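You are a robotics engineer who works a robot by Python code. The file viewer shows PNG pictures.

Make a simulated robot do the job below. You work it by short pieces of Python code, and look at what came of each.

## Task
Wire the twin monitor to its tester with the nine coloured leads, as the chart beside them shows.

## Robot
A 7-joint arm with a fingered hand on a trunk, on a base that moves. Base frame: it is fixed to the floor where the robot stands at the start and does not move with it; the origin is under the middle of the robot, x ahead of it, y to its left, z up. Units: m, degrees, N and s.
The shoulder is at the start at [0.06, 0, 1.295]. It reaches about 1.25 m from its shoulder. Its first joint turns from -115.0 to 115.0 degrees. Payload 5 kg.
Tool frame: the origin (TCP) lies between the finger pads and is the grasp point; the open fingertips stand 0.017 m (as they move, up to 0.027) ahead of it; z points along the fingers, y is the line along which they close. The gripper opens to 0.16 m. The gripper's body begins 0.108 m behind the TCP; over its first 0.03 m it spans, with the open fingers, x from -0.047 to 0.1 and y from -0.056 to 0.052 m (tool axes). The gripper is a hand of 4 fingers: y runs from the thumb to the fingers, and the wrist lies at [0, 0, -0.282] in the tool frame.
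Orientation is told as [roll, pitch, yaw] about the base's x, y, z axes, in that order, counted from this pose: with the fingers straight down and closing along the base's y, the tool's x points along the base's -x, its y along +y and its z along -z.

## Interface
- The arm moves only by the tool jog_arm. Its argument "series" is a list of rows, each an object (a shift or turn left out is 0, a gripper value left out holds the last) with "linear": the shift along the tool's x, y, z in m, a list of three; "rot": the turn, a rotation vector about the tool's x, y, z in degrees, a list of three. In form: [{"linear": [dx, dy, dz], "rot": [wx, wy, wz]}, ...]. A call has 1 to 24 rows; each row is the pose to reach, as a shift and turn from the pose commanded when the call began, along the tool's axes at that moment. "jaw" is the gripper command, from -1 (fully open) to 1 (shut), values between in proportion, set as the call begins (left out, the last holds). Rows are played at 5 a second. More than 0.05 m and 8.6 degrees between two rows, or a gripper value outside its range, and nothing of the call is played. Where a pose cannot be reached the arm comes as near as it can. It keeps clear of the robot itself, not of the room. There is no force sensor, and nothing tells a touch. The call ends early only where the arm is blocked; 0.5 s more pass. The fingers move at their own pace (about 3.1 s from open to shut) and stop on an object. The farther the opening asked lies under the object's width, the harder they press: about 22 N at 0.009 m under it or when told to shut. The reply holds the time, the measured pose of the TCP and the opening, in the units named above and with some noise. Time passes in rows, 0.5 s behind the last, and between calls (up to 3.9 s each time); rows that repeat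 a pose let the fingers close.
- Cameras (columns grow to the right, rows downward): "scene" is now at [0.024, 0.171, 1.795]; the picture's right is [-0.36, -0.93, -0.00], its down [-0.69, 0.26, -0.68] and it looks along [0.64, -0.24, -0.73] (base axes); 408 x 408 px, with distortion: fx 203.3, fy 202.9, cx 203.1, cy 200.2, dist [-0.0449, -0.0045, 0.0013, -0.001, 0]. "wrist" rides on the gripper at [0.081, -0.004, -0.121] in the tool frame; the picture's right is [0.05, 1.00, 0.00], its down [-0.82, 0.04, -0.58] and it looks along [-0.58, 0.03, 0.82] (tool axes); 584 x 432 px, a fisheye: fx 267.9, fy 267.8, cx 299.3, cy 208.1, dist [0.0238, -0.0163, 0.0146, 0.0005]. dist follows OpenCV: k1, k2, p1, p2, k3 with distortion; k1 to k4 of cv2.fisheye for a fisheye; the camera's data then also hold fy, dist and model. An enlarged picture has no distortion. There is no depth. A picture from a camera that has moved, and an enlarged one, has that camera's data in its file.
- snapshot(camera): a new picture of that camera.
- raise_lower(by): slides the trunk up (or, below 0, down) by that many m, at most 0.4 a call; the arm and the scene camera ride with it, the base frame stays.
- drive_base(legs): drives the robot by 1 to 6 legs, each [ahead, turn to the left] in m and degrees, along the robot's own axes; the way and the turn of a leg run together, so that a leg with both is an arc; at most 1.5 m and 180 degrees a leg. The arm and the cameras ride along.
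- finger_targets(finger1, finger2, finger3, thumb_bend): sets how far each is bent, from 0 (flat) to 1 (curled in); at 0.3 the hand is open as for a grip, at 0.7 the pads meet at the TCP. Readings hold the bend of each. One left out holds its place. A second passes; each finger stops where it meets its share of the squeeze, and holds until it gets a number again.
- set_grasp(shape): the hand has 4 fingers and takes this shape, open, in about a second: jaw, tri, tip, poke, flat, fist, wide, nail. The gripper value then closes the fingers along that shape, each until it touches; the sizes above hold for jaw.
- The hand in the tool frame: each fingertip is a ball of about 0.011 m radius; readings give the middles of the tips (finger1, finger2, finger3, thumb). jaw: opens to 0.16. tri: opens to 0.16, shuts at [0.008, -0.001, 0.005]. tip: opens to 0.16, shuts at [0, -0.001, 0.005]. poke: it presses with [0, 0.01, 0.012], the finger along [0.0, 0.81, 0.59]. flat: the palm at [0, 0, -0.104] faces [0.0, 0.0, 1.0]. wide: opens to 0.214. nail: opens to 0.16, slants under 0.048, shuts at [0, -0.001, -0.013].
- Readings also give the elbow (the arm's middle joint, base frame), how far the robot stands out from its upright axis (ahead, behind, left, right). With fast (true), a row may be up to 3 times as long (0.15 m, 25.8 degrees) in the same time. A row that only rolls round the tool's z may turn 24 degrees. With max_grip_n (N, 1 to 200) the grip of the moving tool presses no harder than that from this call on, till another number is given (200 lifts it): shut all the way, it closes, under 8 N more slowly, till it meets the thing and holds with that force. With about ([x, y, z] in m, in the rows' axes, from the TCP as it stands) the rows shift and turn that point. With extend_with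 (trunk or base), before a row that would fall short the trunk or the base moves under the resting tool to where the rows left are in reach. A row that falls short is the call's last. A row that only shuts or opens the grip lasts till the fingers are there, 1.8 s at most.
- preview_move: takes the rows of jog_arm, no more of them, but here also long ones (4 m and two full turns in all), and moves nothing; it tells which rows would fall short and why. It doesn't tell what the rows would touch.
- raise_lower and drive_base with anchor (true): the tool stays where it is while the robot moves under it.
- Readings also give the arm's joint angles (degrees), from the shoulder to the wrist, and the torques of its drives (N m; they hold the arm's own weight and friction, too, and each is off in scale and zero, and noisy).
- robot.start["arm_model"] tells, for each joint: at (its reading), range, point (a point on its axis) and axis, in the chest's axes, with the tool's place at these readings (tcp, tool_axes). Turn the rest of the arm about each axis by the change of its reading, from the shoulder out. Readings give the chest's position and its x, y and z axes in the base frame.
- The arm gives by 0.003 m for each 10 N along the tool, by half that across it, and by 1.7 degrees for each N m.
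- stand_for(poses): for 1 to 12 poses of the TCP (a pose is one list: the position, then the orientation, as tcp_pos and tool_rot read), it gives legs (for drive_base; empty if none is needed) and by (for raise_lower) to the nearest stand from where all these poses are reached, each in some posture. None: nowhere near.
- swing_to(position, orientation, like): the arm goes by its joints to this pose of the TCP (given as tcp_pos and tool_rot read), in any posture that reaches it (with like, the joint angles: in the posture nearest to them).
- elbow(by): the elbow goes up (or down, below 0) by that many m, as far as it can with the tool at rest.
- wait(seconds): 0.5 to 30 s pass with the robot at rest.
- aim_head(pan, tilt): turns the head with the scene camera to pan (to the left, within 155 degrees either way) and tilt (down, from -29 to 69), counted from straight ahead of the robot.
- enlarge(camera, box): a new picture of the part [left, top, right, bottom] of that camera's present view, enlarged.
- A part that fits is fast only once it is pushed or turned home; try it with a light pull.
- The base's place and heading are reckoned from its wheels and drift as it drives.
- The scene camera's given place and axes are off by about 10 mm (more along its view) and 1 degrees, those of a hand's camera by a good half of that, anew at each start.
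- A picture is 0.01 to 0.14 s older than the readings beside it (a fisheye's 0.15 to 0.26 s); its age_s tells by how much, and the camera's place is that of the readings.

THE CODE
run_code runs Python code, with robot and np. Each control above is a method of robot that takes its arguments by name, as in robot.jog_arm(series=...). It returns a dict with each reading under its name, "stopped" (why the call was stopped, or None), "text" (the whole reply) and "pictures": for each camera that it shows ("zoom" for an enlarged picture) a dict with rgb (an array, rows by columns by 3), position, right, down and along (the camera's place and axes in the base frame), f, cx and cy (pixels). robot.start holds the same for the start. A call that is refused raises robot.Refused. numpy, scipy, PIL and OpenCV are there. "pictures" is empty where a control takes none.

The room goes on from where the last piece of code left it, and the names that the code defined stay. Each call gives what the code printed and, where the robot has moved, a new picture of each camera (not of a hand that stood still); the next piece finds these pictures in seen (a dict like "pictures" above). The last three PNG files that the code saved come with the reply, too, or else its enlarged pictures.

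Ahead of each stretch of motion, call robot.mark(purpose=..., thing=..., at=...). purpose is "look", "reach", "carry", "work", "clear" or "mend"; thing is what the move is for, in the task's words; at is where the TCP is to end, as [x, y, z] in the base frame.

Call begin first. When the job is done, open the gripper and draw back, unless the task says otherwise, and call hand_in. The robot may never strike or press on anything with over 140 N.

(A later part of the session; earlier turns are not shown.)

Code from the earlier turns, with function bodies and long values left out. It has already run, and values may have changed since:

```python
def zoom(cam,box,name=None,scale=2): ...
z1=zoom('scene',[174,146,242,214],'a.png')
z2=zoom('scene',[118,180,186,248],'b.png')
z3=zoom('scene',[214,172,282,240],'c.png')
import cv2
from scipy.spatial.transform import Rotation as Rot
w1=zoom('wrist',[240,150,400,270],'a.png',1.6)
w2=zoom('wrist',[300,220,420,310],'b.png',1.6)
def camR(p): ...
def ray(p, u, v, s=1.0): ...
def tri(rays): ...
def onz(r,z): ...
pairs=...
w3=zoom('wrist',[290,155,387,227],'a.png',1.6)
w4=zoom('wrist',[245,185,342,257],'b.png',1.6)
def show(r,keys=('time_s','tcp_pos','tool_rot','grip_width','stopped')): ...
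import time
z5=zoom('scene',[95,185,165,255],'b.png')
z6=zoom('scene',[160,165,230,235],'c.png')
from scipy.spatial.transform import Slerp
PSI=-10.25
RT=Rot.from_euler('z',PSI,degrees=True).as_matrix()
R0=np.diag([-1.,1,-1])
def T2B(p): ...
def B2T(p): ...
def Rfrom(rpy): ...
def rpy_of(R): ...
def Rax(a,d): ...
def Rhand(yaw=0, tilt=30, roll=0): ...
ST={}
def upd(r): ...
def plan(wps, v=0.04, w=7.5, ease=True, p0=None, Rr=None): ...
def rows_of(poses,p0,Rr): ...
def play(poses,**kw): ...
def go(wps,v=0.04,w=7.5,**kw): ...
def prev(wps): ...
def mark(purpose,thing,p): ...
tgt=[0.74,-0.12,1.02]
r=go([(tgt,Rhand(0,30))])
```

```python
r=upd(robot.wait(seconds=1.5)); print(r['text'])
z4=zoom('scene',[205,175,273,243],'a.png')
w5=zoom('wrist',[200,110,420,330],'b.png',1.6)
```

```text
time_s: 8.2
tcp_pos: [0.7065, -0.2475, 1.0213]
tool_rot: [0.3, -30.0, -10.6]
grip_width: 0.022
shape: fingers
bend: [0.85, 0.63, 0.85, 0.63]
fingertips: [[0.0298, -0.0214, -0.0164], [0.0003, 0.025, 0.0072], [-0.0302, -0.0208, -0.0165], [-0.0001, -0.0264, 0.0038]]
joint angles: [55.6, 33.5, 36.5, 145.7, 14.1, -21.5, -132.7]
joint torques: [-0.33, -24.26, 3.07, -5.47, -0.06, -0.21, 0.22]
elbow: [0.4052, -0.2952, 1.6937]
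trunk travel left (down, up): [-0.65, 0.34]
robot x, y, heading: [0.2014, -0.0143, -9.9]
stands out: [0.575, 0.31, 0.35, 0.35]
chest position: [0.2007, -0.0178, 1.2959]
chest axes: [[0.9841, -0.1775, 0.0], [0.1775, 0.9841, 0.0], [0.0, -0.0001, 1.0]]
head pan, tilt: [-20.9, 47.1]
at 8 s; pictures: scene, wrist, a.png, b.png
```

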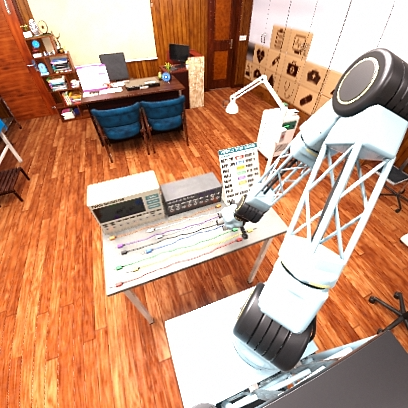

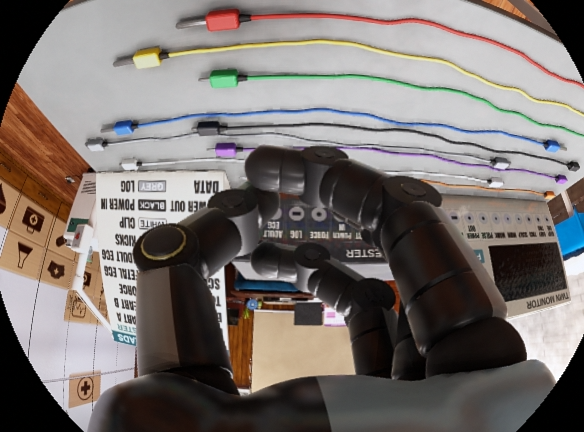

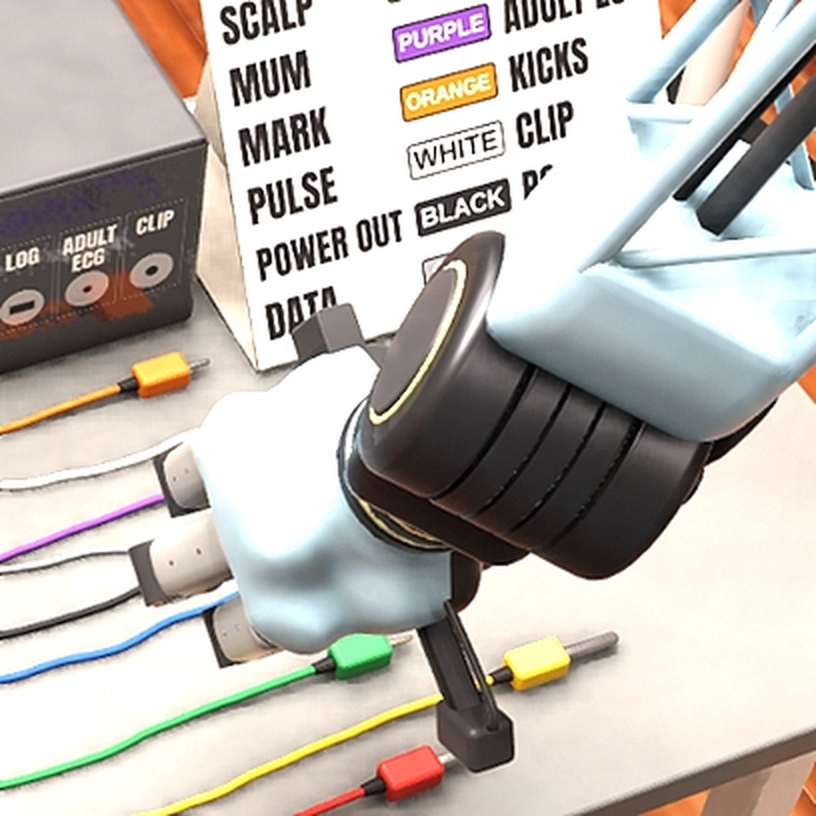

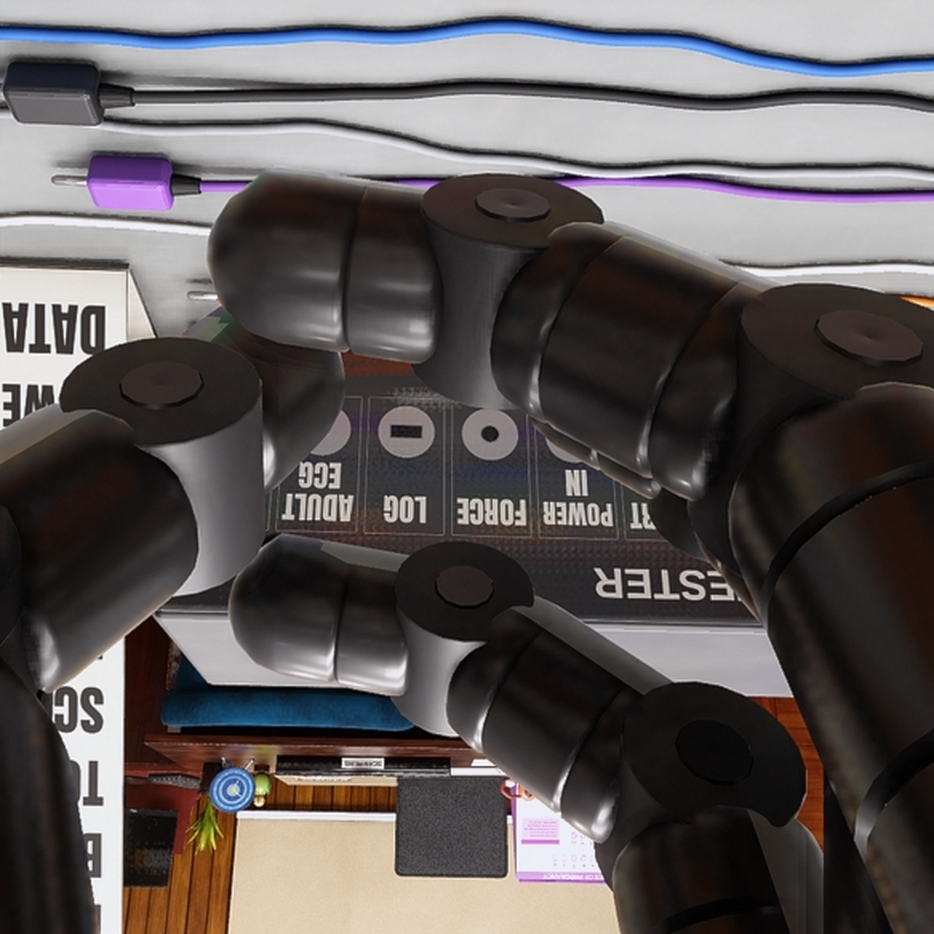

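```python
def toolray(p,u,v,s=1):
    o,d=ray(p,u,v,s); Rb=RT@ST['R']; pb=T2B(ST['p'])
    return Rb.T@(o-pb),Rb.T@d
def onx(r,x):
    o,d=r; return o+d*(x-o[0])/d[0]
for nm,a,b in [('DIP',(512,200),(465,585)),('PIP',(870,335),(715,750))]:
    r1=toolray(w5,*a,1.6); r3=toolray(w5,*b,1.6)
    print(nm,tri([r1,(r3[0]+np.array([0.06,0,0]),r3[1])]), onx(r1,0.043),onx(r3,-0.017))
print('tips',tri([toolray(w5,292,258,1.6),(lambda r:(r[0]+np.array([0.06,0,0]),r[1]))(toolray(w5,290,600,1.6))]))
print('thumb IP',onx(toolray(w5,162,382,1.6),0.015), 'MCP',onx(toolray(seen['wrist'],162,243),0.018))
print(toolray(w5,0,0)[0])
print(robot.preview_move(series=[{'linear':[0,0,0]}])['text'])
```

```text
DIP (array([ 0.0351,  0.0079, -0.0153]), [np.float64(0.00019759704681927647), np.float64(0.00019759704681927392)]) [ 0.043   0.0057 -0.0339] [-0.017   0.0067 -0.0232]
PIP (array([ 0.0357,  0.0377, -0.0429]), [np.float64(0.0001660698326880886), np.float64(0.0001660698326880947)]) [ 0.043   0.0307 -0.0557] [-0.017   0.0346 -0.0482]
tips (array([ 0.0227, -0.0181, -0.0076]), [np.float64(0.0007320668203613817), np.float64(0.0007320668203613814)])
thumb IP [ 0.015  -0.0306 -0.0247] MCP [ 0.018  -0.0498 -0.057 ]
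[ 0.0796 -0.0051 -0.1195]
every row is in reach
fingertips at the last pose, as now bent (base frame): [[0.671, -0.264, 1.02], [0.716, -0.225, 1.015], [0.722, -0.273, 1.05], [0.705, -0.275, 1.018]]
at 8 s; pictures: scene, wrist
```

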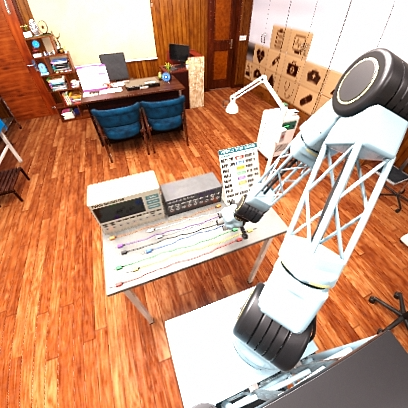

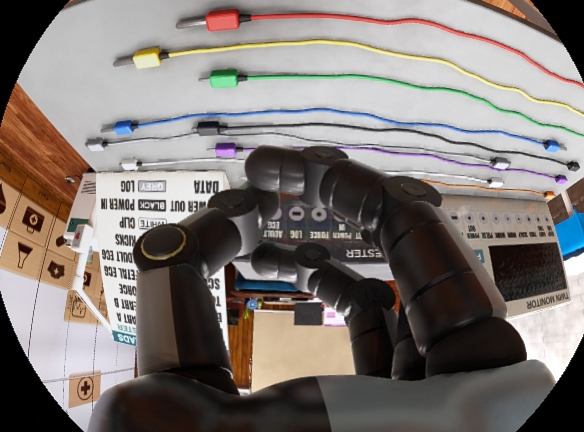

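```python
r=upd(robot.wait(seconds=1.0)); print(r['bend'],r['fingertips'],r['tcp_pos'],r['tool_rot'],r['time_s'])
```

```text
[0.9, 0.63, 0.9, 0.63] [[0.0296, -0.0249, -0.0278], [0.0003, 0.025, 0.0072], [-0.0294, -0.0254, -0.0286], [-0.0001, -0.0264, 0.0038]] [0.7065, -0.2475, 1.0213] [0.3, -30.0, -10.6] 9.2
at 9 s; pictures: scene, wrist
```

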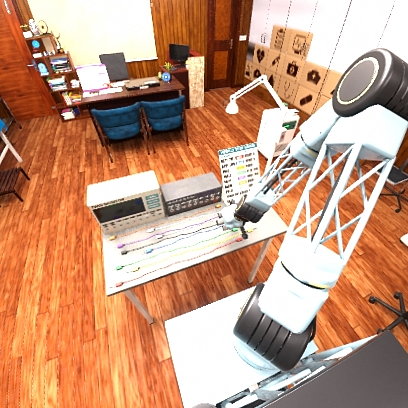

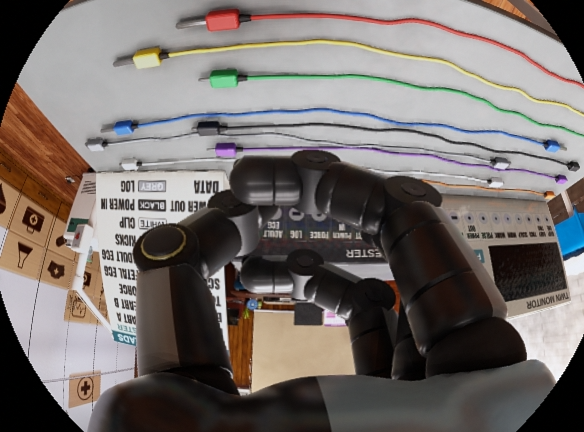

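```python
V1={}
V1['mon']=zoom('wrist',[445,165,555,275],'a.png',1.6)
V1['tes']=zoom('wrist',[255,165,365,275],'b.png',1.6)
V1['plugs']=zoom('wrist',[100,0,260,160],'c.png',1.6)
V1['full']=seen['wrist']
for k in V1: print(k,{a:b for a,b in V1[k].items() if a!='rgb'})
```

```text
mon {'position': array([ 0.579 , -0.2295,  1.085 ]), 'right': array([ 0.1358,  0.9905, -0.02  ]), 'down': array([ 0.4168, -0.0388,  0.9082]), 'along': array([ 0.8988, -0.1316, -0.4182]), 'f': 728.3, 'cx': -437.6, 'cy': 242.8, 'age_s': 0.185}
tes {'position': array([ 0.579 , -0.2295,  1.085 ]), 'right': array([ 0.1358,  0.9905, -0.02  ]), 'down': array([ 0.4168, -0.0388,  0.9082]), 'along': array([ 0.8988, -0.1316, -0.4182]), 'f': 1373.7, 'cx': 233.7, 'cy': 227.2, 'age_s': 0.185}
plugs {'position': array([ 0.579 , -0.2295,  1.085 ]), 'right': array([ 0.1358,  0.9905, -0.02  ]), 'down': array([ 0.4168, -0.0388,  0.9082]), 'along': array([ 0.8988, -0.1316, -0.4182]), 'f': 545.4, 'cx': 659.6, 'cy': 683.3, 'age_s': 0.185}
full {'position': array([ 0.579 , -0.2295,  1.085 ]), 'right': array([ 0.1358,  0.9905, -0.02  ]), 'down': array([ 0.4168, -0.0388,  0.9082]), 'along': array([ 0.8988, -0.1316, -0.4182]), 'f': 267.9, 'cx': 299.3, 'cy': 208.1, 'fy': 267.8, 'dist': array([ 0.0238, -0.0163,  0.0146,  0.0005]), 'model': 'fisheye', 'age_s': 0.185}
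at 9 s; pictures: a.png, b.png, c.png
```

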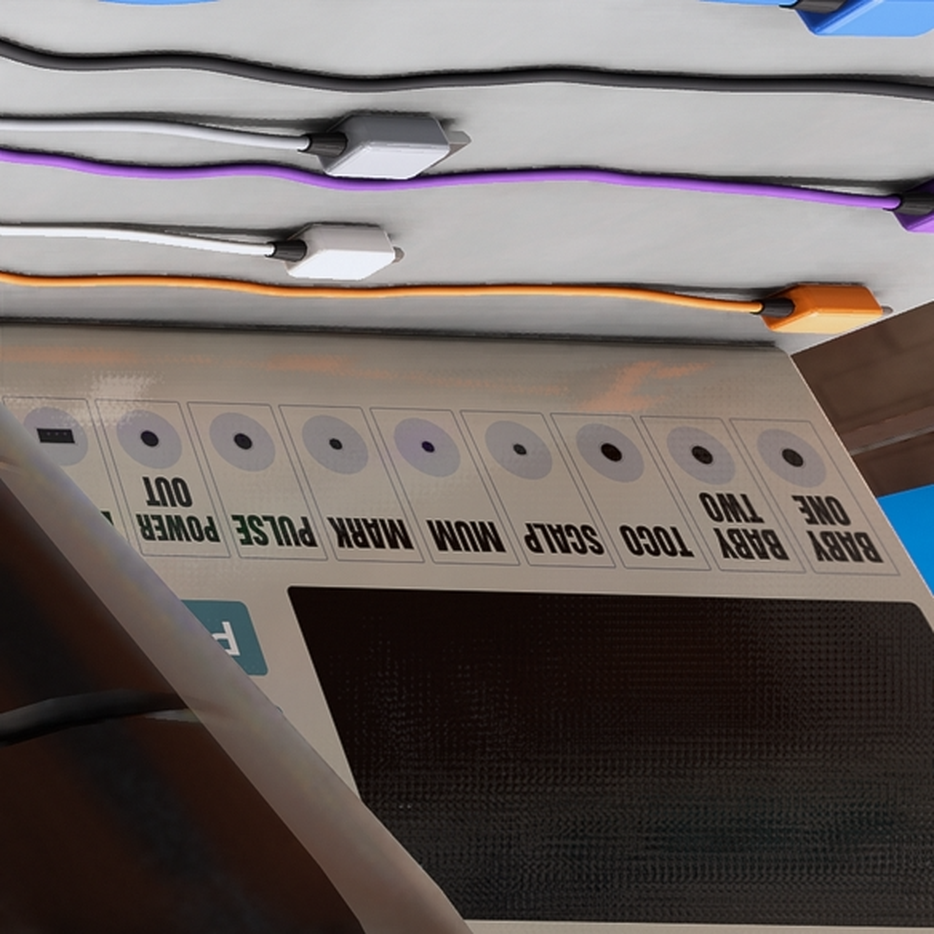

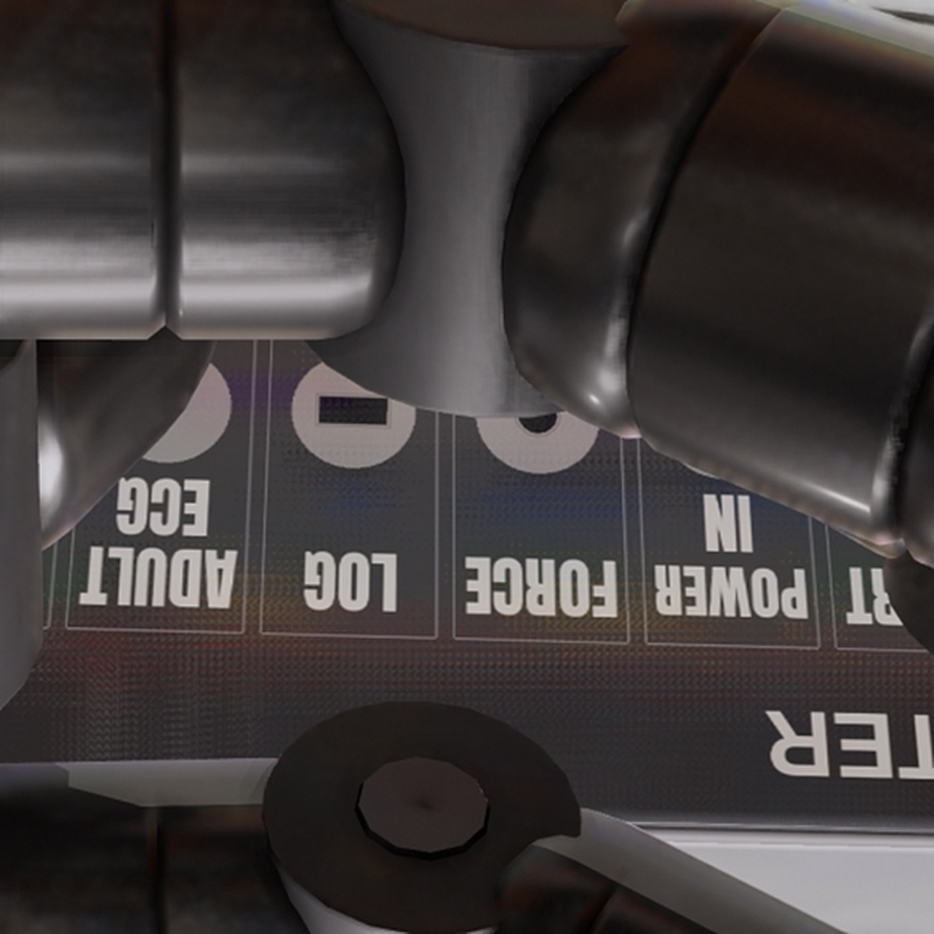

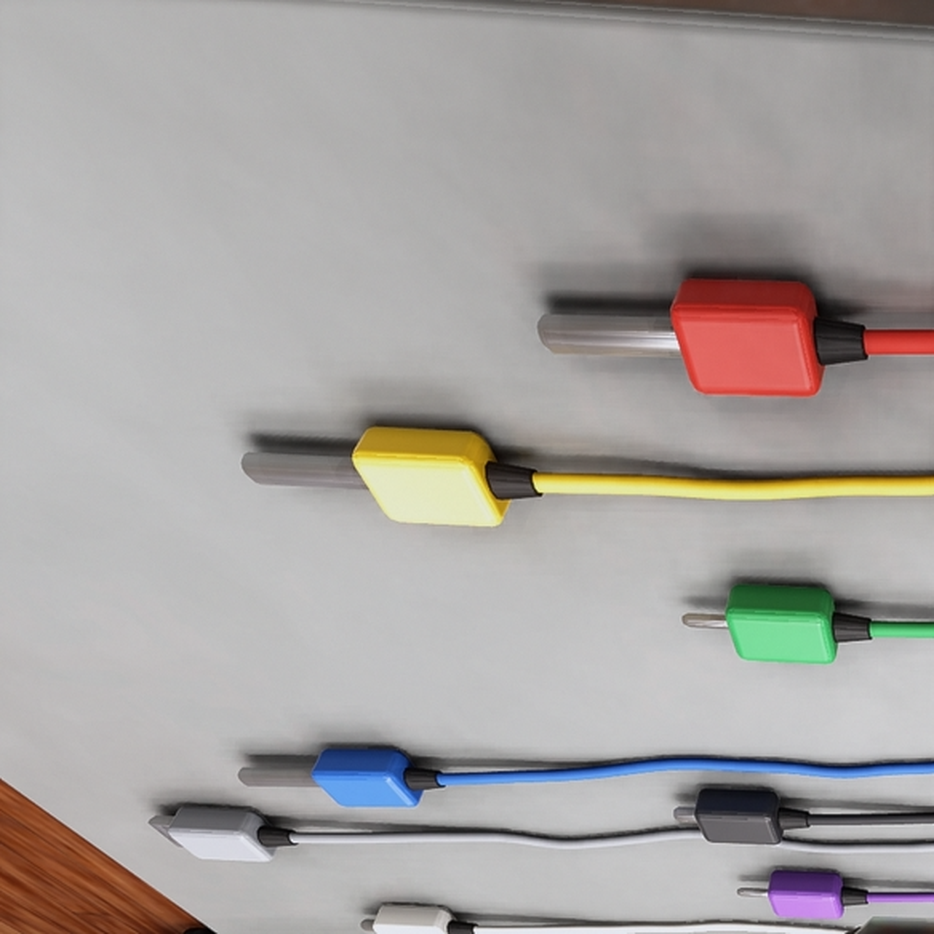

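```python
from scipy.optimize import least_squares
from scipy import ndimage as ndi
def blob(p,u,v,s,rad):
    u=(u+.5)/s-.5; v=(v+.5)/s-.5
    g=p['rgb'].astype(float).mean(2)
    for it in range(3):
        yy,xx=np.mgrid[:g.shape[0],:g.shape[1]]
        m=(xx-u)**2+(yy-v)**2<rad**2
        lo=g[m].min(); hi=np.percentile(g[m],70)
        w=np.clip(((lo+0.75*(hi-lo))-g)/(0.5*(hi-lo)),0,1)*m
        u=(w*xx).sum()/w.sum(); v=(w*yy).sum()/w.sum()
    return u,v
OBS=[]  # (name, cam, pre, picture, u, v, sigma)
def meta(p): return {a:b for a,b in p.items() if a!='rgb'}
def add(name,cam,pre,p,u,v,s=1,rad=None,sig=0.4):
    if rad: u,v=blob(p,u,v,s,rad)
    else: u=(u+.5)/s-.5; v=(v+.5)/s-.5
    OBS.append((name,cam,pre,meta(p),u,v,sig))
for i,uv in enumerate([(176,111),(245,102),(313,93),(381,85),(448,77),(515,68),(582,60),(647,51),(713,42)]): add('M%d'%i,'s',1,z2,*uv,2,6 if i<8 else 8)
for i,uv in enumerate([(172,435),(236,427),(300,419),(364,411),(427,403),(489,395),(552,387),(613,379),(675,371)]): add('T%d'%i,'s',1,z1,*uv,2,6 if i!=6 else 8)
for i,uv in enumerate([(149,508),(230,485),(309,463),(386,441),(463,419),(538,397),(612,376),(685,355),(757,335)]): add('M%d'%i,'s',0,z5,*uv,2,6 if i<8 else 9)
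for i,uv in enumerate([(142,528),(211,508),(280,489),(348,469),(414,450),(480,432),(545,414),(608,396),(671,378)]): add('T%d'%i,'s',0,z6,*uv,2,6 if i!=6 else 8)
for i,uv in zip(range(8,0,-1),[(247,493),(332,506),(416,519),(499,532),(580,544),(660,556),(740,568),(819,580)]): add('T%d'%i,'w',1,w2,*uv,1.6,9 if i!=6 else 13)
for i,uv in zip(range(8,-1,-1),[(56,436),(150,439),(243,441),(336,444),(428,447),(519,450),(611,452),(702,455),(792,457)]): add('M%d'%i,'w',0,V1['mon'],*uv,1.6,10 if i!=8 else 14)
add('T6','w',0,V1['tes'],353,410,1.6); add('T5','w',0,w5,490,434,1.6,10)
# cable junctions of the right-hand plugs
for n,uv in dict(red=(865,342),yellow=(538,483),green=(870,630),blue=(439,779),black=(808,819),purple=(867,897),grey=(293,837)).items(): add('J'+n,'w',0,V1['plugs'],*uv,1.6,sig=1)
for n,uv in dict(red=(838,364),yellow=(485,407),green=(710,572),black=(499,771),purple=(500,893)).items(): add('J'+n,'w',1,w3,*uv,1.6,sig=1)
for n,uv in dict(blue=(528,370),grey=(238,417)).items(): add('J'+n,'w',1,w4,*uv,1.6,sig=1)
for n,uv in dict(red=(304,506),yellow=(440,436),green=(281,406),blue=(515,280),black=(297,292),purple=(248,242),grey=(618,221)).items(): add('J'+n,'s',1,z3,*uv,2,sig=1)
def camT(p,E):
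    R=camR(p); return B2T(np.array(p['position'])+R@E[:3]), RT.T@R@Rot.from_rotvec(E[3:]).as_matrix()
def projT(p,E,X):
    o,R=camT(p,E); Y=(np.atleast_2d(X)-o)@R
    m=p.get('model')
    if m=='fisheye':
        rr=np.hypot(Y[:,0],Y[:,1]); th=np.arctan2(rr,Y[:,2]); k=p['dist']
        td=th*(1+k[0]*th**2+k[1]*th**4+k[2]*th**6+k[3]*th**8); s=td/np.maximum(rr,1e-9)
        return np.c_[p['cx']+p['f']*Y[:,0]*s,p['cy']+p['fy']*Y[:,1]*s]
    if m=='radial':
        K=np.array([[p['f'],0,p['cx']],[0,p['fy'],p['cy']],[0,0,1]])
        return cv2.projectPoints(Y.reshape(-1,1,3),np.zeros(3),np.zeros(3),K,np.array(p['dist'],float))[0].reshape(-1,2)
    return np.c_[p['cx']+p['f']*Y[:,0]/Y[:,2],p['cy']+p['f']*Y[:,1]/Y[:,2]]
def sockpos(x,name):
    b=x[15:19] if name[0]=='M' else x[19:23]; i=int(name[1])
    return np.array([b[0],b[1],b[2]])+(4-i)*x[23]*np.array([-np.sin(b[3]),np.cos(b[3]),0])
CAL={}
def bundle(verbose=True):
    free=sorted({o[0] for o in OBS if o[0][0] not in 'MT'})
    x0=np.r_[np.zeros(15),0.984,0.3,0.91,0,0.984,-0.06,0.91,0,0.035]
    if 'x' in CAL: x0=CAL['x'][:24].copy()
    x0=np.r_[x0,np.concatenate([CAL.get('free',{}).get(n,[0.8,-0.2,0.865]) for n in free])]
    def res(x,split=False):
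        out=[]
        for n,cam,pre,p,u,v,sig in OBS:
            X=sockpos(x,n) if n[0] in 'MT' else x[24+3*free.index(n):27+3*free.index(n)]
            if pre: X=Rax('z',np.degrees(x[14]))@X+np.array([x[12],x[13],0])
            out.append((projT(p,x[0:6] if cam=='w' else x[6:12],X)[0]-[u,v])/sig)
        if split: return out
        return np.r_[np.concatenate(out),x[0:3]/0.008,x[3:6]/0.012,x[6:9]/0.012,x[9:12]/0.02,x[12:14]/0.004,x[14]/0.005]
    s=least_squares(res,x0,loss='soft_l1',x_scale=0.01); x=s.x
    cov=np.linalg.inv(s.jac.T@s.jac); sd=np.sqrt(np.diag(cov))
    CAL.update(x=x,Ew=x[:6],Es=x[6:12],free={n:x[24+3*i:27+3*i] for i,n in enumerate(free)})
    if verbose:
        print('rms',np.sqrt(np.mean(np.concatenate(res(x,True))**2)))
        for nm,a,b in [('Ew',0,6),('Es',6,12),('drift',12,15),('M',15,19),('T',19,23),('pitch',23,24)]: print(nm,x[a:b],'+-',sd[a:b])
        print(CAL['free'])
        print([(o[0],o[1],o[2],e.round(1)) for o,e in zip(OBS,res(x,True)) if np.abs(e).max()>2.5])
bundle()
```

```text
rms 0.7049369085146435
Ew [-0.0046 -0.0058 -0.0111  0.0114  0.0165 -0.0013] +- [0.0078 0.004  0.0036 0.0051 0.0031 0.0018]
Es [-0.006   0.0009 -0.0211  0.0025 -0.0059 -0.0094] +- [0.0076 0.0041 0.0036 0.0027 0.0033 0.0027]
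drift [-0.0009 -0.0012 -0.0022] +- [0.0015 0.0018 0.0011]
M [0.9834 0.3224 0.9079 0.0182] +- [0.0042 0.0079 0.0037 0.0036]
T [ 0.9901 -0.0393  0.9078  0.0184] +- [0.0037 0.008  0.0038 0.0033]
pitch [0.0362] +- [0.0001]
{'Jblack': array([ 0.8428, -0.2055,  0.8638]), 'Jblue': array([ 0.8328, -0.3275,  0.8636]), 'Jgreen': array([ 0.765 , -0.1731,  0.8648]), 'Jgrey': array([ 0.8673, -0.4002,  0.8627]), 'Jpurple': array([ 0.8856, -0.1902,  0.8641]), 'Jred': array([ 0.6983, -0.1653,  0.8643]), 'Jyellow': array([ 0.7322, -0.2482,  0.8633])}
[('T6', 's', 0, array([-3.4, -7. ]))]
at 9 s; pictures: none, as the robot has not moved
```

```python
PSI_old=PSI
def reframe(dpsi):
    global PSI,RT
    Rz=Rax('z',-dpsi); PSI+=dpsi; RT=Rax('z',PSI)
    for k in('p','cp'): ST[k]=Rz@ST[k]
    for k in('R','cR'): ST[k]=Rz@ST[k]
reframe(1.05)
OBS[:]=[o for o in OBS if not(o[0]=='T6' and o[1]=='s' and o[2]==0)]
del CAL['x']; bundle()
def raysT(p,E,uv):
    uv=np.atleast_2d(np.array(uv,float)); o,R=camT(p,E)
    if p.get('model')=='fisheye':
        K=np.array([[p['f'],0,p['cx']],[0,p['fy'],p['cy']],[0,0,1]]); xy=cv2.fisheye.undistortPoints(uv.reshape(-1,1,2),K,np.array(p['dist'],float)).reshape(-1,2)
    elif p.get('model')=='radial':
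        K=np.array([[p['f'],0,p['cx']],[0,p['fy'],p['cy']],[0,0,1]]); xy=cv2.undistortPoints(uv.reshape(-1,1,2),K,np.array(p['dist'],float)).reshape(-1,2)
    else: xy=(uv-[p['cx'],p['cy']])/p['f']
    d=np.c_[xy,np.ones(len(xy))]@R.T
    return o,d/np.linalg.norm(d,axis=1)[:,None]
def raybox(o,d,c,R,h):
    o2=(o-c)@R; d2=d@R; t0=-(d2@o2); a=t0-0.03; b=t0+0.03
    def f(t):
        q=np.abs(o2+d2*t[:,None])-h
        return np.linalg.norm(np.maximum(q,0),axis=1)+np.minimum(q.max(1),0)
    for i in range(38):
        m1=a+(b-a)*0.382; m2=a+(b-a)*0.618; s=f(m1)<f(m2)
        b=np.where(s,m2,b); a=np.where(s,a,m1)
    return f((a+b)/2)
def outline(p,seed,hue,dh=12,smin=70):
    hsv=cv2.cvtColor(p['rgb'],cv2.COLOR_RGB2HSV).astype(int)
    m=(np.abs((hsv[...,0]-hue+90)%180-90)<dh)&(hsv[...,1]>smin)&(hsv[...,2]>60)
    m=ndi.binary_fill_holes(m); l,n=ndi.label(m); m=l==l[int(seed[1]),int(seed[0])]
    c=max(cv2.findContours(m.astype(np.uint8),cv2.RETR_EXTERNAL,cv2.CHAIN_APPROX_NONE)[0],key=len)[:,0].astype(float)
    cc=c.mean(0); return c+0.5*(c-cc)/np.linalg.norm(c-cc,axis=1)[:,None]
def predrive(o,d):
    x=CAL['x']; Rz=Rax('z',np.degrees(x[14])); return Rz.T@(o-[x[12],x[13],0]),d@Rz
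for nm,hue,s1,s2 in [('red',0,(745,340),(750,350)),('green',65,(780,630),(625,560))]:
    c1=outline(V1['plugs'],np.array(s1)/1.6,hue,15); c2=outline(w3,np.array(s2)/1.6,hue,15)
    Rs=[raysT(V1['plugs'],CAL['Ew'],c1[::2]),predrive(*raysT(w3,CAL['Ew'],c2[::2]))]
    J=CAL['free']['J'+nm]
    def res(x):
        return np.concatenate([(raybox(o,d,x[:3]+(np.r_[x[8:10],0] if i else 0),Rax('z',x[3]*1000),x[4:7]/2-x[7])-x[7])*5000 for i,(o,d) in enumerate(Rs)]+[x[8:10]*3000])
    s=least_squares(res,np.r_[J+[0,-0.025,0],-0.09,0.028,0.018,0.014,0.002,0,0],loss='cauchy',x_scale=0.001,diff_step=None)
    print(nm,s.x*1000,np.median(np.abs(s.fun)))
```

```text
rms 0.312105715530958
Ew [-0.0048 -0.0059 -0.011   0.0118  0.0165 -0.0013] +- [0.0078 0.004  0.0036 0.005  0.0031 0.0018]
Es [-0.0061  0.0009 -0.0208  0.0021 -0.0056 -0.0094] +- [0.0077 0.0041 0.0036 0.0026 0.0033 0.0027]
drift [-0.0011 -0.0011 -0.0024] +- [0.0015 0.0018 0.0011]
M [ 0.9889  0.304   0.9076 -0.0002] +- [0.0042 0.008  0.0037 0.0036]
T [ 0.989  -0.0577  0.9075  0.0004] +- [0.0037 0.008  0.0038 0.0033]
pitch [0.0362] +- [0.0001]
{'Jblack': array([ 0.8388, -0.2211,  0.8636]), 'Jblue': array([ 0.8266, -0.3429,  0.8634]), 'Jgreen': array([ 0.7616, -0.1873,  0.8645]), 'Jgrey': array([ 0.8598, -0.4162,  0.8625]), 'Jpurple': array([ 0.8818, -0.2066,  0.8639]), 'Jred': array([ 0.6951, -0.1783,  0.8641]), 'Jyellow': array([ 0.7274, -0.2617,  0.8631])}
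[]
red [ 696.2587 -202.4719  862.9628  -88.6612   27.9918   16.0701   14.235     2.7996   -0.214     0.27  ] 0.5353769393529485
green [ 762.2729 -211.3582  863.4666  -90.401    27.8461   16.1818   13.5526    3.1169    0.0574    0.2022] 0.7155452339067003
at 9 s; pictures: none, as the robot has not moved
```

```python
def rayT(p,E,u,v,s=1,pre=False):
    o,d=raysT(p,E,[[(u+.5)/s-.5,(v+.5)/s-.5]])
    if pre:o,d=predrive(o,d)
    return o,d[0]
Ew,Es=CAL['Ew'],CAL['Es']; ZT=0.8562
for k,uv in dict(orange=(212,212),purple=(276,293),black=(302,356),blue=(548,375),green=(231,481),yellow=(387,521),red=(207,626),white=(603,199),grey=(677,263)).items():
    print(k,'L',onz(rayT(z2,Es,*uv,2,True),ZT+0.007),'R',onz(rayT(w1,Ew,*pairs[k][1],1.6,True),ZT+0.007))
print('chart bottom left',onz(rayT(z3,Es,280,165,2,True),ZT),onz(rayT(w1,Ew,474,682,1.6,True),ZT),'right',onz(rayT(z3,Es,700,112,2,True),ZT))
print('chart edge',tri([rayT(z6,Es,773,472,2),rayT(w1,Ew,474,682,1.6,True)]))
zc=zoom('scene',[200,135,270,205],'a.png')
print('mon corners',onz(rayT(z5,Es,130,578,2),ZT),onz(rayT(z6,Es,62,615,2),ZT),'tester',onz(rayT(z6,Es,100,600,2),ZT),onz(rayT(z6,Es,708,425,2),ZT))
def onu(r,u):
    o,d=r; return o+d*(u-o[0])/d[0]
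print('mon top',onu(rayT(z5,Es,745,38,2),0.989),'tester top',onu(rayT(z6,Es,724,252,2),0.989))
print('table',onz(rayT(z2,Es,74,706,2,True),ZT),onz(rayT(z2,Es,122,120,2,True),ZT),onz(rayT(w1,Ew,20,20,1.6,True),ZT))
# mount of the wrist camera as given
def mount(tcp,rot,p):
    R=Rfrom(rot); return R.T@(np.array(p['position'])-tcp),R.T@camR(p)
MS=[mount(robot.start['tcp_pos'],robot.start['tool_rot'],robot.start['pictures']['wrist']),
    mount([0.5646,-0.5852,1.2908],[-0.2,0.1,-10.2],dict(position=[0.485,-0.5757,1.4115],right=seen['wrist']['right'],down=seen['wrist']['down'],along=seen['wrist']['along']))[:1],
    mount(r['tcp_pos'],r['tool_rot'],seen['wrist'])]
print(MS)
def tooltrue(p,u,v,s):
    o,d=rayT(p,Ew,u,v,s); return ST['R'].T@(o-ST['p']),ST['R'].T@d
print('cam',tooltrue(w5,0,0,1)[0])
for nm,a,b in [('DIP',(512,200),(465,585)),('PIP',(870,335),(715,750)),('tip',(292,258),(290,600))]:
    r1=tooltrue(w5,*a,1.6); r3=tooltrue(w5,*b,1.6)
    print(nm,tri([r1,(r3[0]+np.array([0.06,0,0]),r3[1])]))
for x in (0.012,0.015,0.018): print('thumb IP',onx(tooltrue(w5,162,382,1.6),x), 'MCP',onx(tooltrue(V1['full'],162,243,1),x+0.002))
```

```text
orange L [0.9539 0.4391 0.8632] R [ 0.9562 -0.1955  0.8632]
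purple L [0.8873 0.404  0.8632] R [ 0.8822 -0.2305  0.8632]
black L [0.8405 0.3902 0.8632] R [ 0.84   -0.2446  0.8632]
blue L [0.8041 0.267  0.8632] R [ 0.8277 -0.3673  0.8632]
green L [0.7651 0.4236 0.8632] R [ 0.7625 -0.2107  0.8632]
yellow L [0.7262 0.3488 0.8632] R [ 0.7268 -0.2856  0.8632]
red L [0.6805 0.4321 0.8632] R [ 0.6959 -0.202   0.8632]
white L [0.9241 0.2303 0.8632] R [ 0.9146 -0.4044  0.8632]
grey L [0.8692 0.1951 0.8632] R [ 0.8588 -0.4401  0.8632]
chart bottom left [ 0.9469 -0.2467  0.8562] [ 0.9459 -0.2457  0.8562] right [ 0.9446 -0.5054  0.8562]
chart edge (array([ 0.9458, -0.2462,  0.8578]), [np.float64(0.0009727071284240706), np.float64(0.0009727071284238744)])
mon corners [0.9934 0.4741 0.8562] [0.9912 0.1341 0.8562] tester [0.9937 0.1135 0.8562] [ 0.9922 -0.229   0.8562]
mon top [0.989  0.134  1.1032] tester top [ 0.989  -0.2267  0.9899]
table [0.6524 0.4921 0.8562] [1.0444 0.4935 0.8562] [ 0.6527 -0.5084  0.8562]
[(array([ 0.0813, -0.0046, -0.1195]), array([[ 0.05  , -0.8152, -0.577 ],
       [ 0.9987,  0.0412,  0.0284],
       [ 0.0006, -0.5777,  0.8162]])), (array([ 0.0802, -0.0052, -0.1205]),), (array([ 0.0796, -0.0051, -0.1195]), array([[ 0.0522, -0.8151, -0.577 ],
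       [ 0.9986,  0.0416,  0.0317],
       [-0.0018, -0.5779,  0.8161]]))]
cam [ 0.0905 -0.0105 -0.1251]
DIP (array([ 0.0469,  0.0047, -0.0191]), [np.float64(6.885339742062557e-05), np.float64(6.885339742062436e-05)])
PIP (array([ 0.0473,  0.0346, -0.047 ]), [np.float64(7.425609241465221e-05), np.float64(7.425609241463019e-05)])
tip (array([ 0.0343, -0.0212, -0.0109]), [np.float64(0.00038028731254178617), np.float64(0.0003802873125417814)])
thumb IP [ 0.012  -0.0396 -0.0067] MCP [ 0.014  -0.0645 -0.0453]
thumb IP [ 0.015  -0.0385 -0.0112] MCP [ 0.017  -0.0623 -0.0484]
thumb IP [ 0.018  -0.0374 -0.0157] MCP [ 0.02   -0.0602 -0.0516]
at 9 s; pictures: a.png
```

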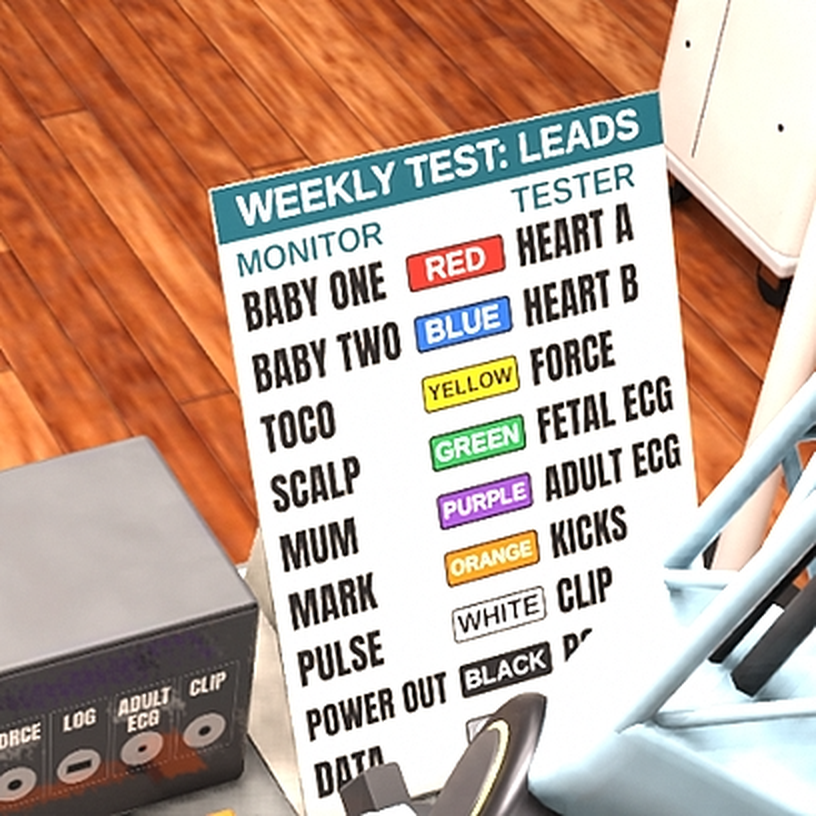

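```python
MP=np.array([0.0805,-0.0048,-0.1200])
MR=Rot.from_matrix([MS[0][1],MS[2][1]]).mean().as_matrix()
def handpose(p):
    R=RT.T@camR(p)@MR.T; return B2T(p['position'])-R@MP,R
MH=[]
def upd(r):
    ST['r']=r
    p=r.get('pictures',{}).get('wrist') if r.get('pictures') else None
    if p is None: p=robot.snapshot(camera='wrist')['pictures']['wrist']
    ST['pic']=p; ST['p'],ST['R']=handpose(p)
    MH.append(mount(np.array(r['tcp_pos']),r['tool_rot'],p))
    return r
def sync():
    p=robot.snapshot(camera='wrist')['pictures']['wrist']; ST['pic']=p
    ST['p'],ST['R']=handpose(p); return p
def recmd(): sync(); ST['cp'],ST['cR']=ST['p'].copy(),ST['R'].copy()
recmd(); print(ST['p'],rpy_of(ST['R']))
PC=np.array([0,-0.0007,0.0052]); BETA=-4.2; TILT=30
def Rplug(yaw=0,pitch=0,roll=0): return Rax('z',yaw)@Rax('y',pitch)@Rax('x',roll)
def Rgrip(tilt=TILT): return Rax('y',-tilt)@R0@Rax('x',BETA)
def at_pinch(pc,Rp,tilt=TILT):
    R=Rp@Rgrip(tilt); return np.asarray(pc,float)-R@PC,R
def smooth(poses,p0,Rr):
    P=[(p0,Rr)]+poses+[poses[-1]]
    out=[]
    for i in range(1,len(P)):
        a,b=P[i-1],P[i]
        out.append(((a[0]+b[0])/2,Rot.from_matrix([a[1],b[1]]).mean().as_matrix()))
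    return out
def go(wps,v=0.04,w=7.5,sm=True,**kw):
    ps=plan(wps,v,w)
    if sm: ps=smooth(ps,ST['cp'],ST['cR'])
    return play(ps,**kw)
hov=at_pinch([0.840,-0.2356,ZT+0.085],Rplug(-90))
print(prev([hov]))
mark('reach','black lead, tester end',hov[0])
r=robot.finger_targets(finger1=0.88,finger2=0.645,thumb_bend=0.645)
r=go([hov]); print(list(r['pictures'].keys())); print(r['text'])
```

```text
[ 0.738  -0.1315  1.0214] [  0.334  -30.0011  -1.3263]
every row is in reach
fingertips at the last pose, as now bent (base frame): [[0.773, -0.323, 0.954], [0.818, -0.372, 0.942], [0.764, -0.374, 0.984], [0.767, -0.365, 0.941]]
t 13.5 pos [ 0.8424 -0.2331  0.9458] err mm [ 2.1 -0.2  0.1] deg [0.02 0.16 0.09] stopped None
[]
time_s: 13.5
tcp_pos: [0.7914, -0.364, 0.9461]
tool_rot: [4.0, -30.1, -99.0]
grip_width: 0.0221
shape: fingers
bend: [0.88, 0.64, 1.0, 0.65]
fingertips: [[0.0302, -0.0187, -0.0269], [-0.0004, 0.0232, 0.0065], [-0.0295, -0.0247, -0.0521], [0.0004, -0.0143, -0.006]]
joint angles: [31.6, 49.3, 26.4, 116.6, 90.6, -46.7, -116.2]
joint torques: [-0.46, -38.17, 4.37, -6.74, -0.2, -0.49, 0.24]
elbow: [0.5713, -0.2818, 1.5925]
joints allow a turn about the tool's z of: [280.0, -50.0]
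trunk travel left (down, up): [-0.65, 0.34]
robot x, y, heading: [0.2014, -0.0143, -9.9]
stands out: [0.713, 0.31, 0.35, 0.35]
chest position: [0.2008, -0.0165, 1.2956]
chest axes: [[0.9841, -0.1775, -0.0004], [0.1775, 0.9841, -0.0002], [0.0004, 0.0001, 1.0]]
head pan, tilt: [-20.8, 47.1]
at 14 s; pictures: scene, wrist
```

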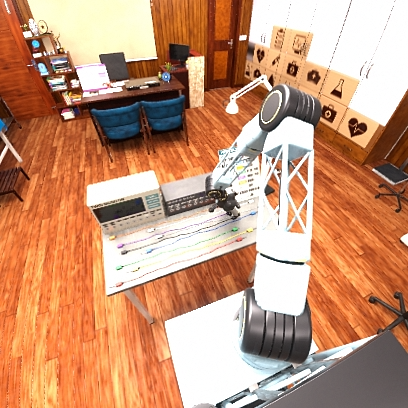

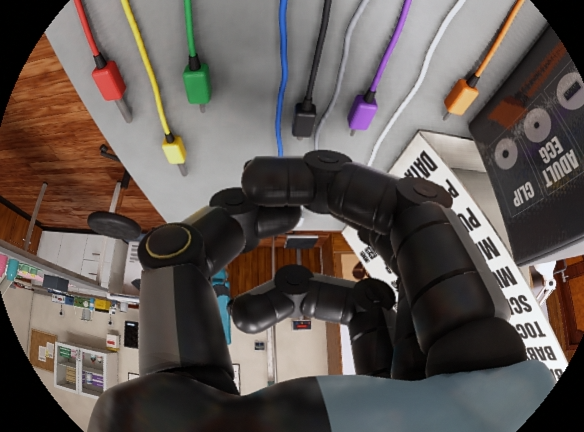

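```python
sync(); print(ST['p'],(ST['p']-ST['cp'])*1000)
V2={}
V2['fing']=zoom('wrist',[200,110,420,330],'a.png',1.6)
V2['plugs']=zoom('wrist',[255,30,415,190],'b.png',1.6)
V2['tes']=zoom('wrist',[440,50,584,194],'c.png',1.6)
V2['left']=zoom('wrist',[80,40,230,190])
V2['full']=ST['pic']
```

```text
[ 0.8424 -0.2331  0.9458] [ 2.1321 -0.166   0.0813]
at 14 s; pictures: a.png, b.png, c.png
```

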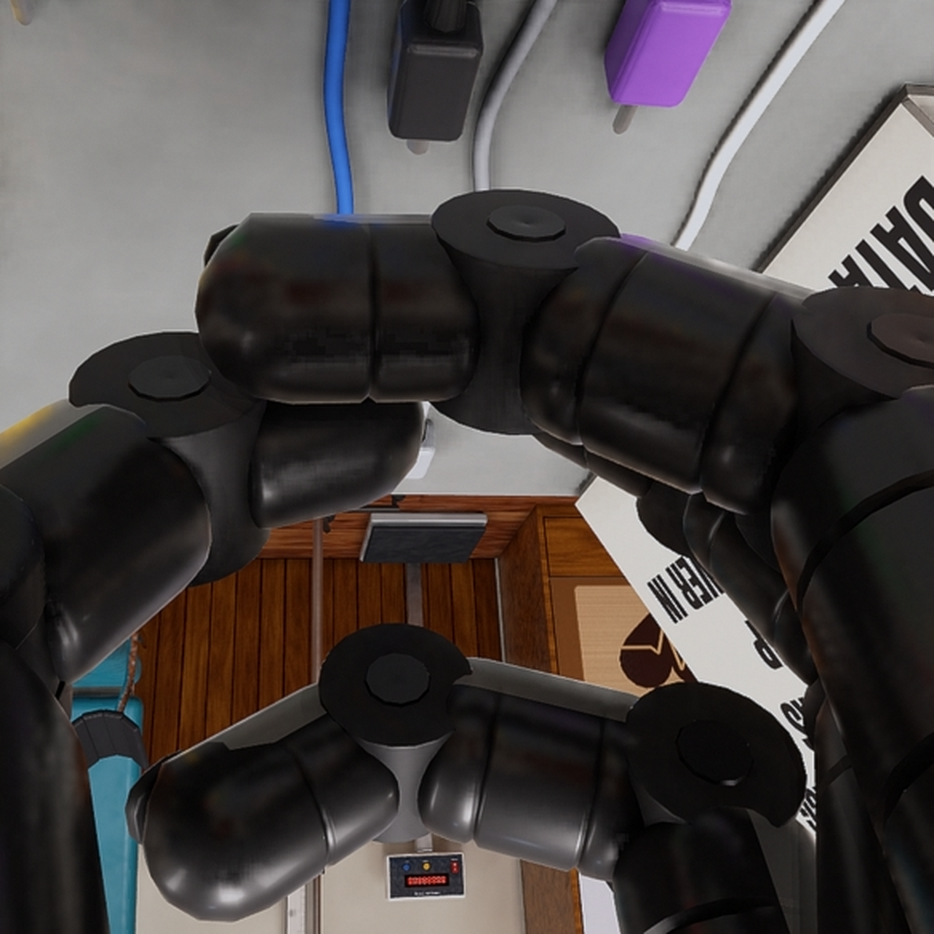

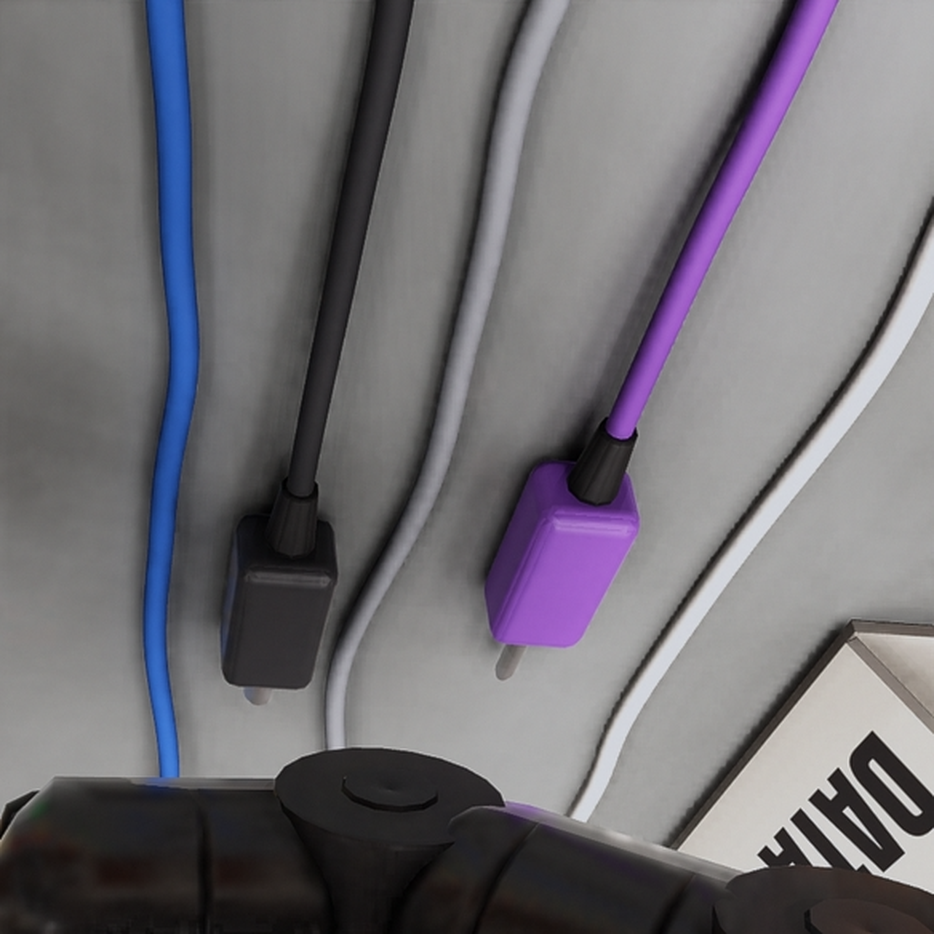

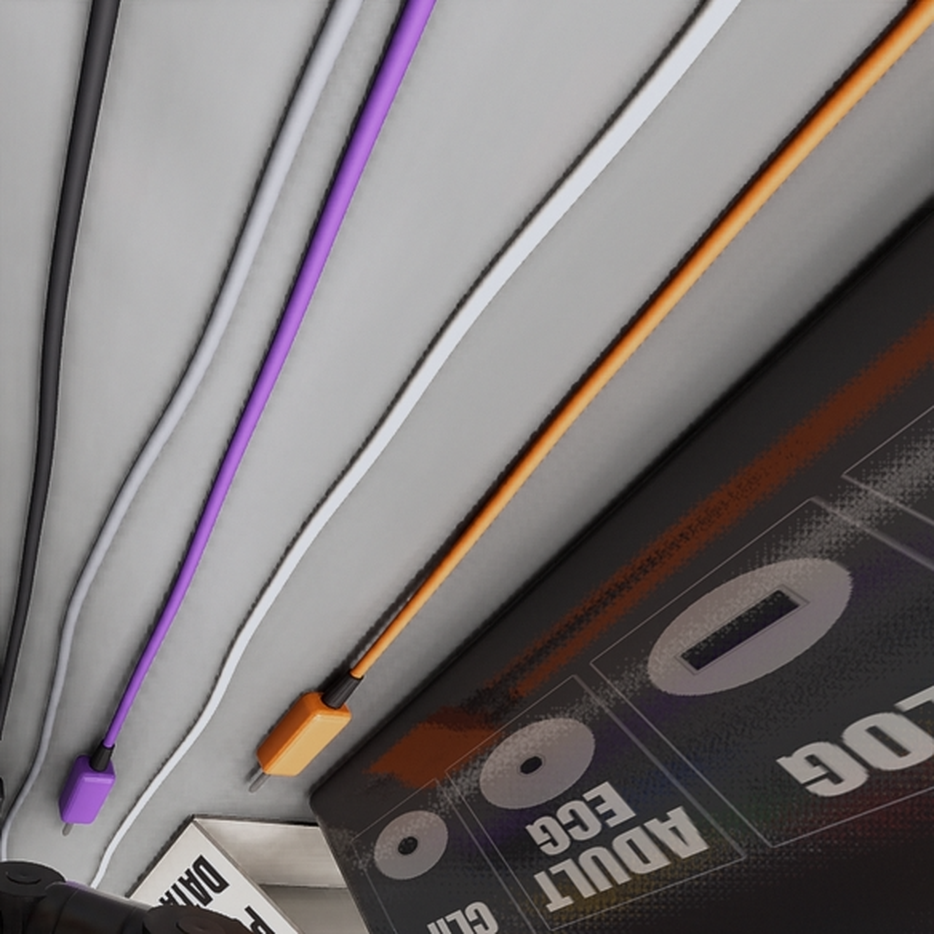

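```python
r=upd(robot.finger_targets(thumb_bend=0.6)); print(r['bend'],r['fingertips'],r['grip_width'],r['time_s'])
print((ST['p']-ST['cp'])*1000)
_=zoom('wrist',[130,110,400,380],'a.png',1.6)
```

```text
[0.88, 0.64, 1.0, 0.61] [[0.0302, -0.0187, -0.0269], [-0.0004, 0.0232, 0.0065], [-0.0295, -0.0247, -0.0521], [0.0006, -0.0221, -0.0065]] 0.0217 14.4
[ 1.6225  1.1006 -0.2489]
at 14 s; pictures: scene, wrist, a.png
```

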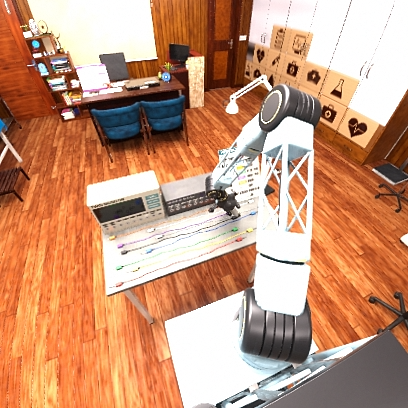

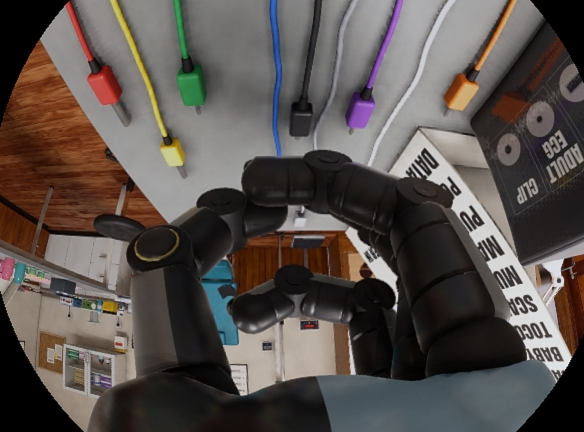

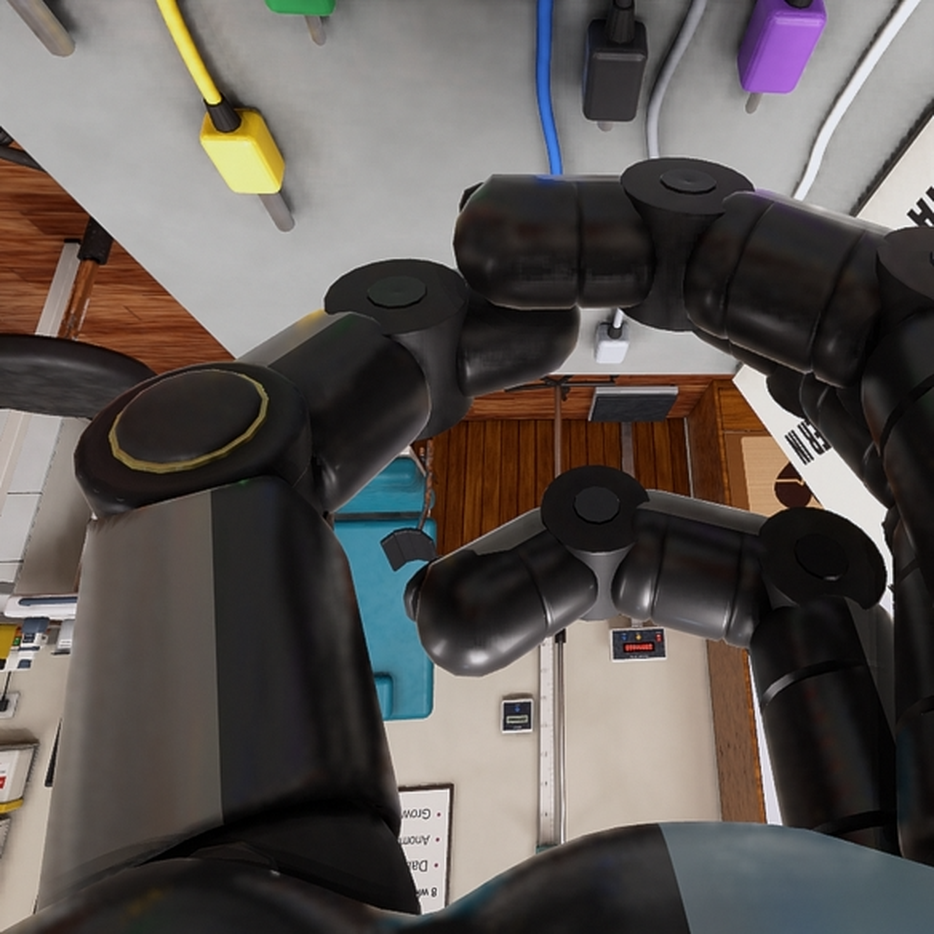

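```python
def fr(r): print('t',r['time_s'],r['bend'],[[round(x*1000,1) for x in t] for t in r['fingertips']],r['grip_width'])
r=upd(robot.finger_targets(thumb_bend=0.45)); fr(r)
print((ST['p']-ST['cp'])*1000)
_=zoom('wrist',[100,110,400,410],'a.png',1.6)
```

```text
t 15.4 [0.88, 0.64, 1.0, 0.42] [[30.2, -18.7, -26.9], [-0.4, 23.2, 6.5], [-29.5, -24.7, -52.1], [-0.3, -49.7, -1.3]] 0.0351
[ 1.5046  1.186  -0.3549]
at 15 s; pictures: scene, wrist, a.png
```

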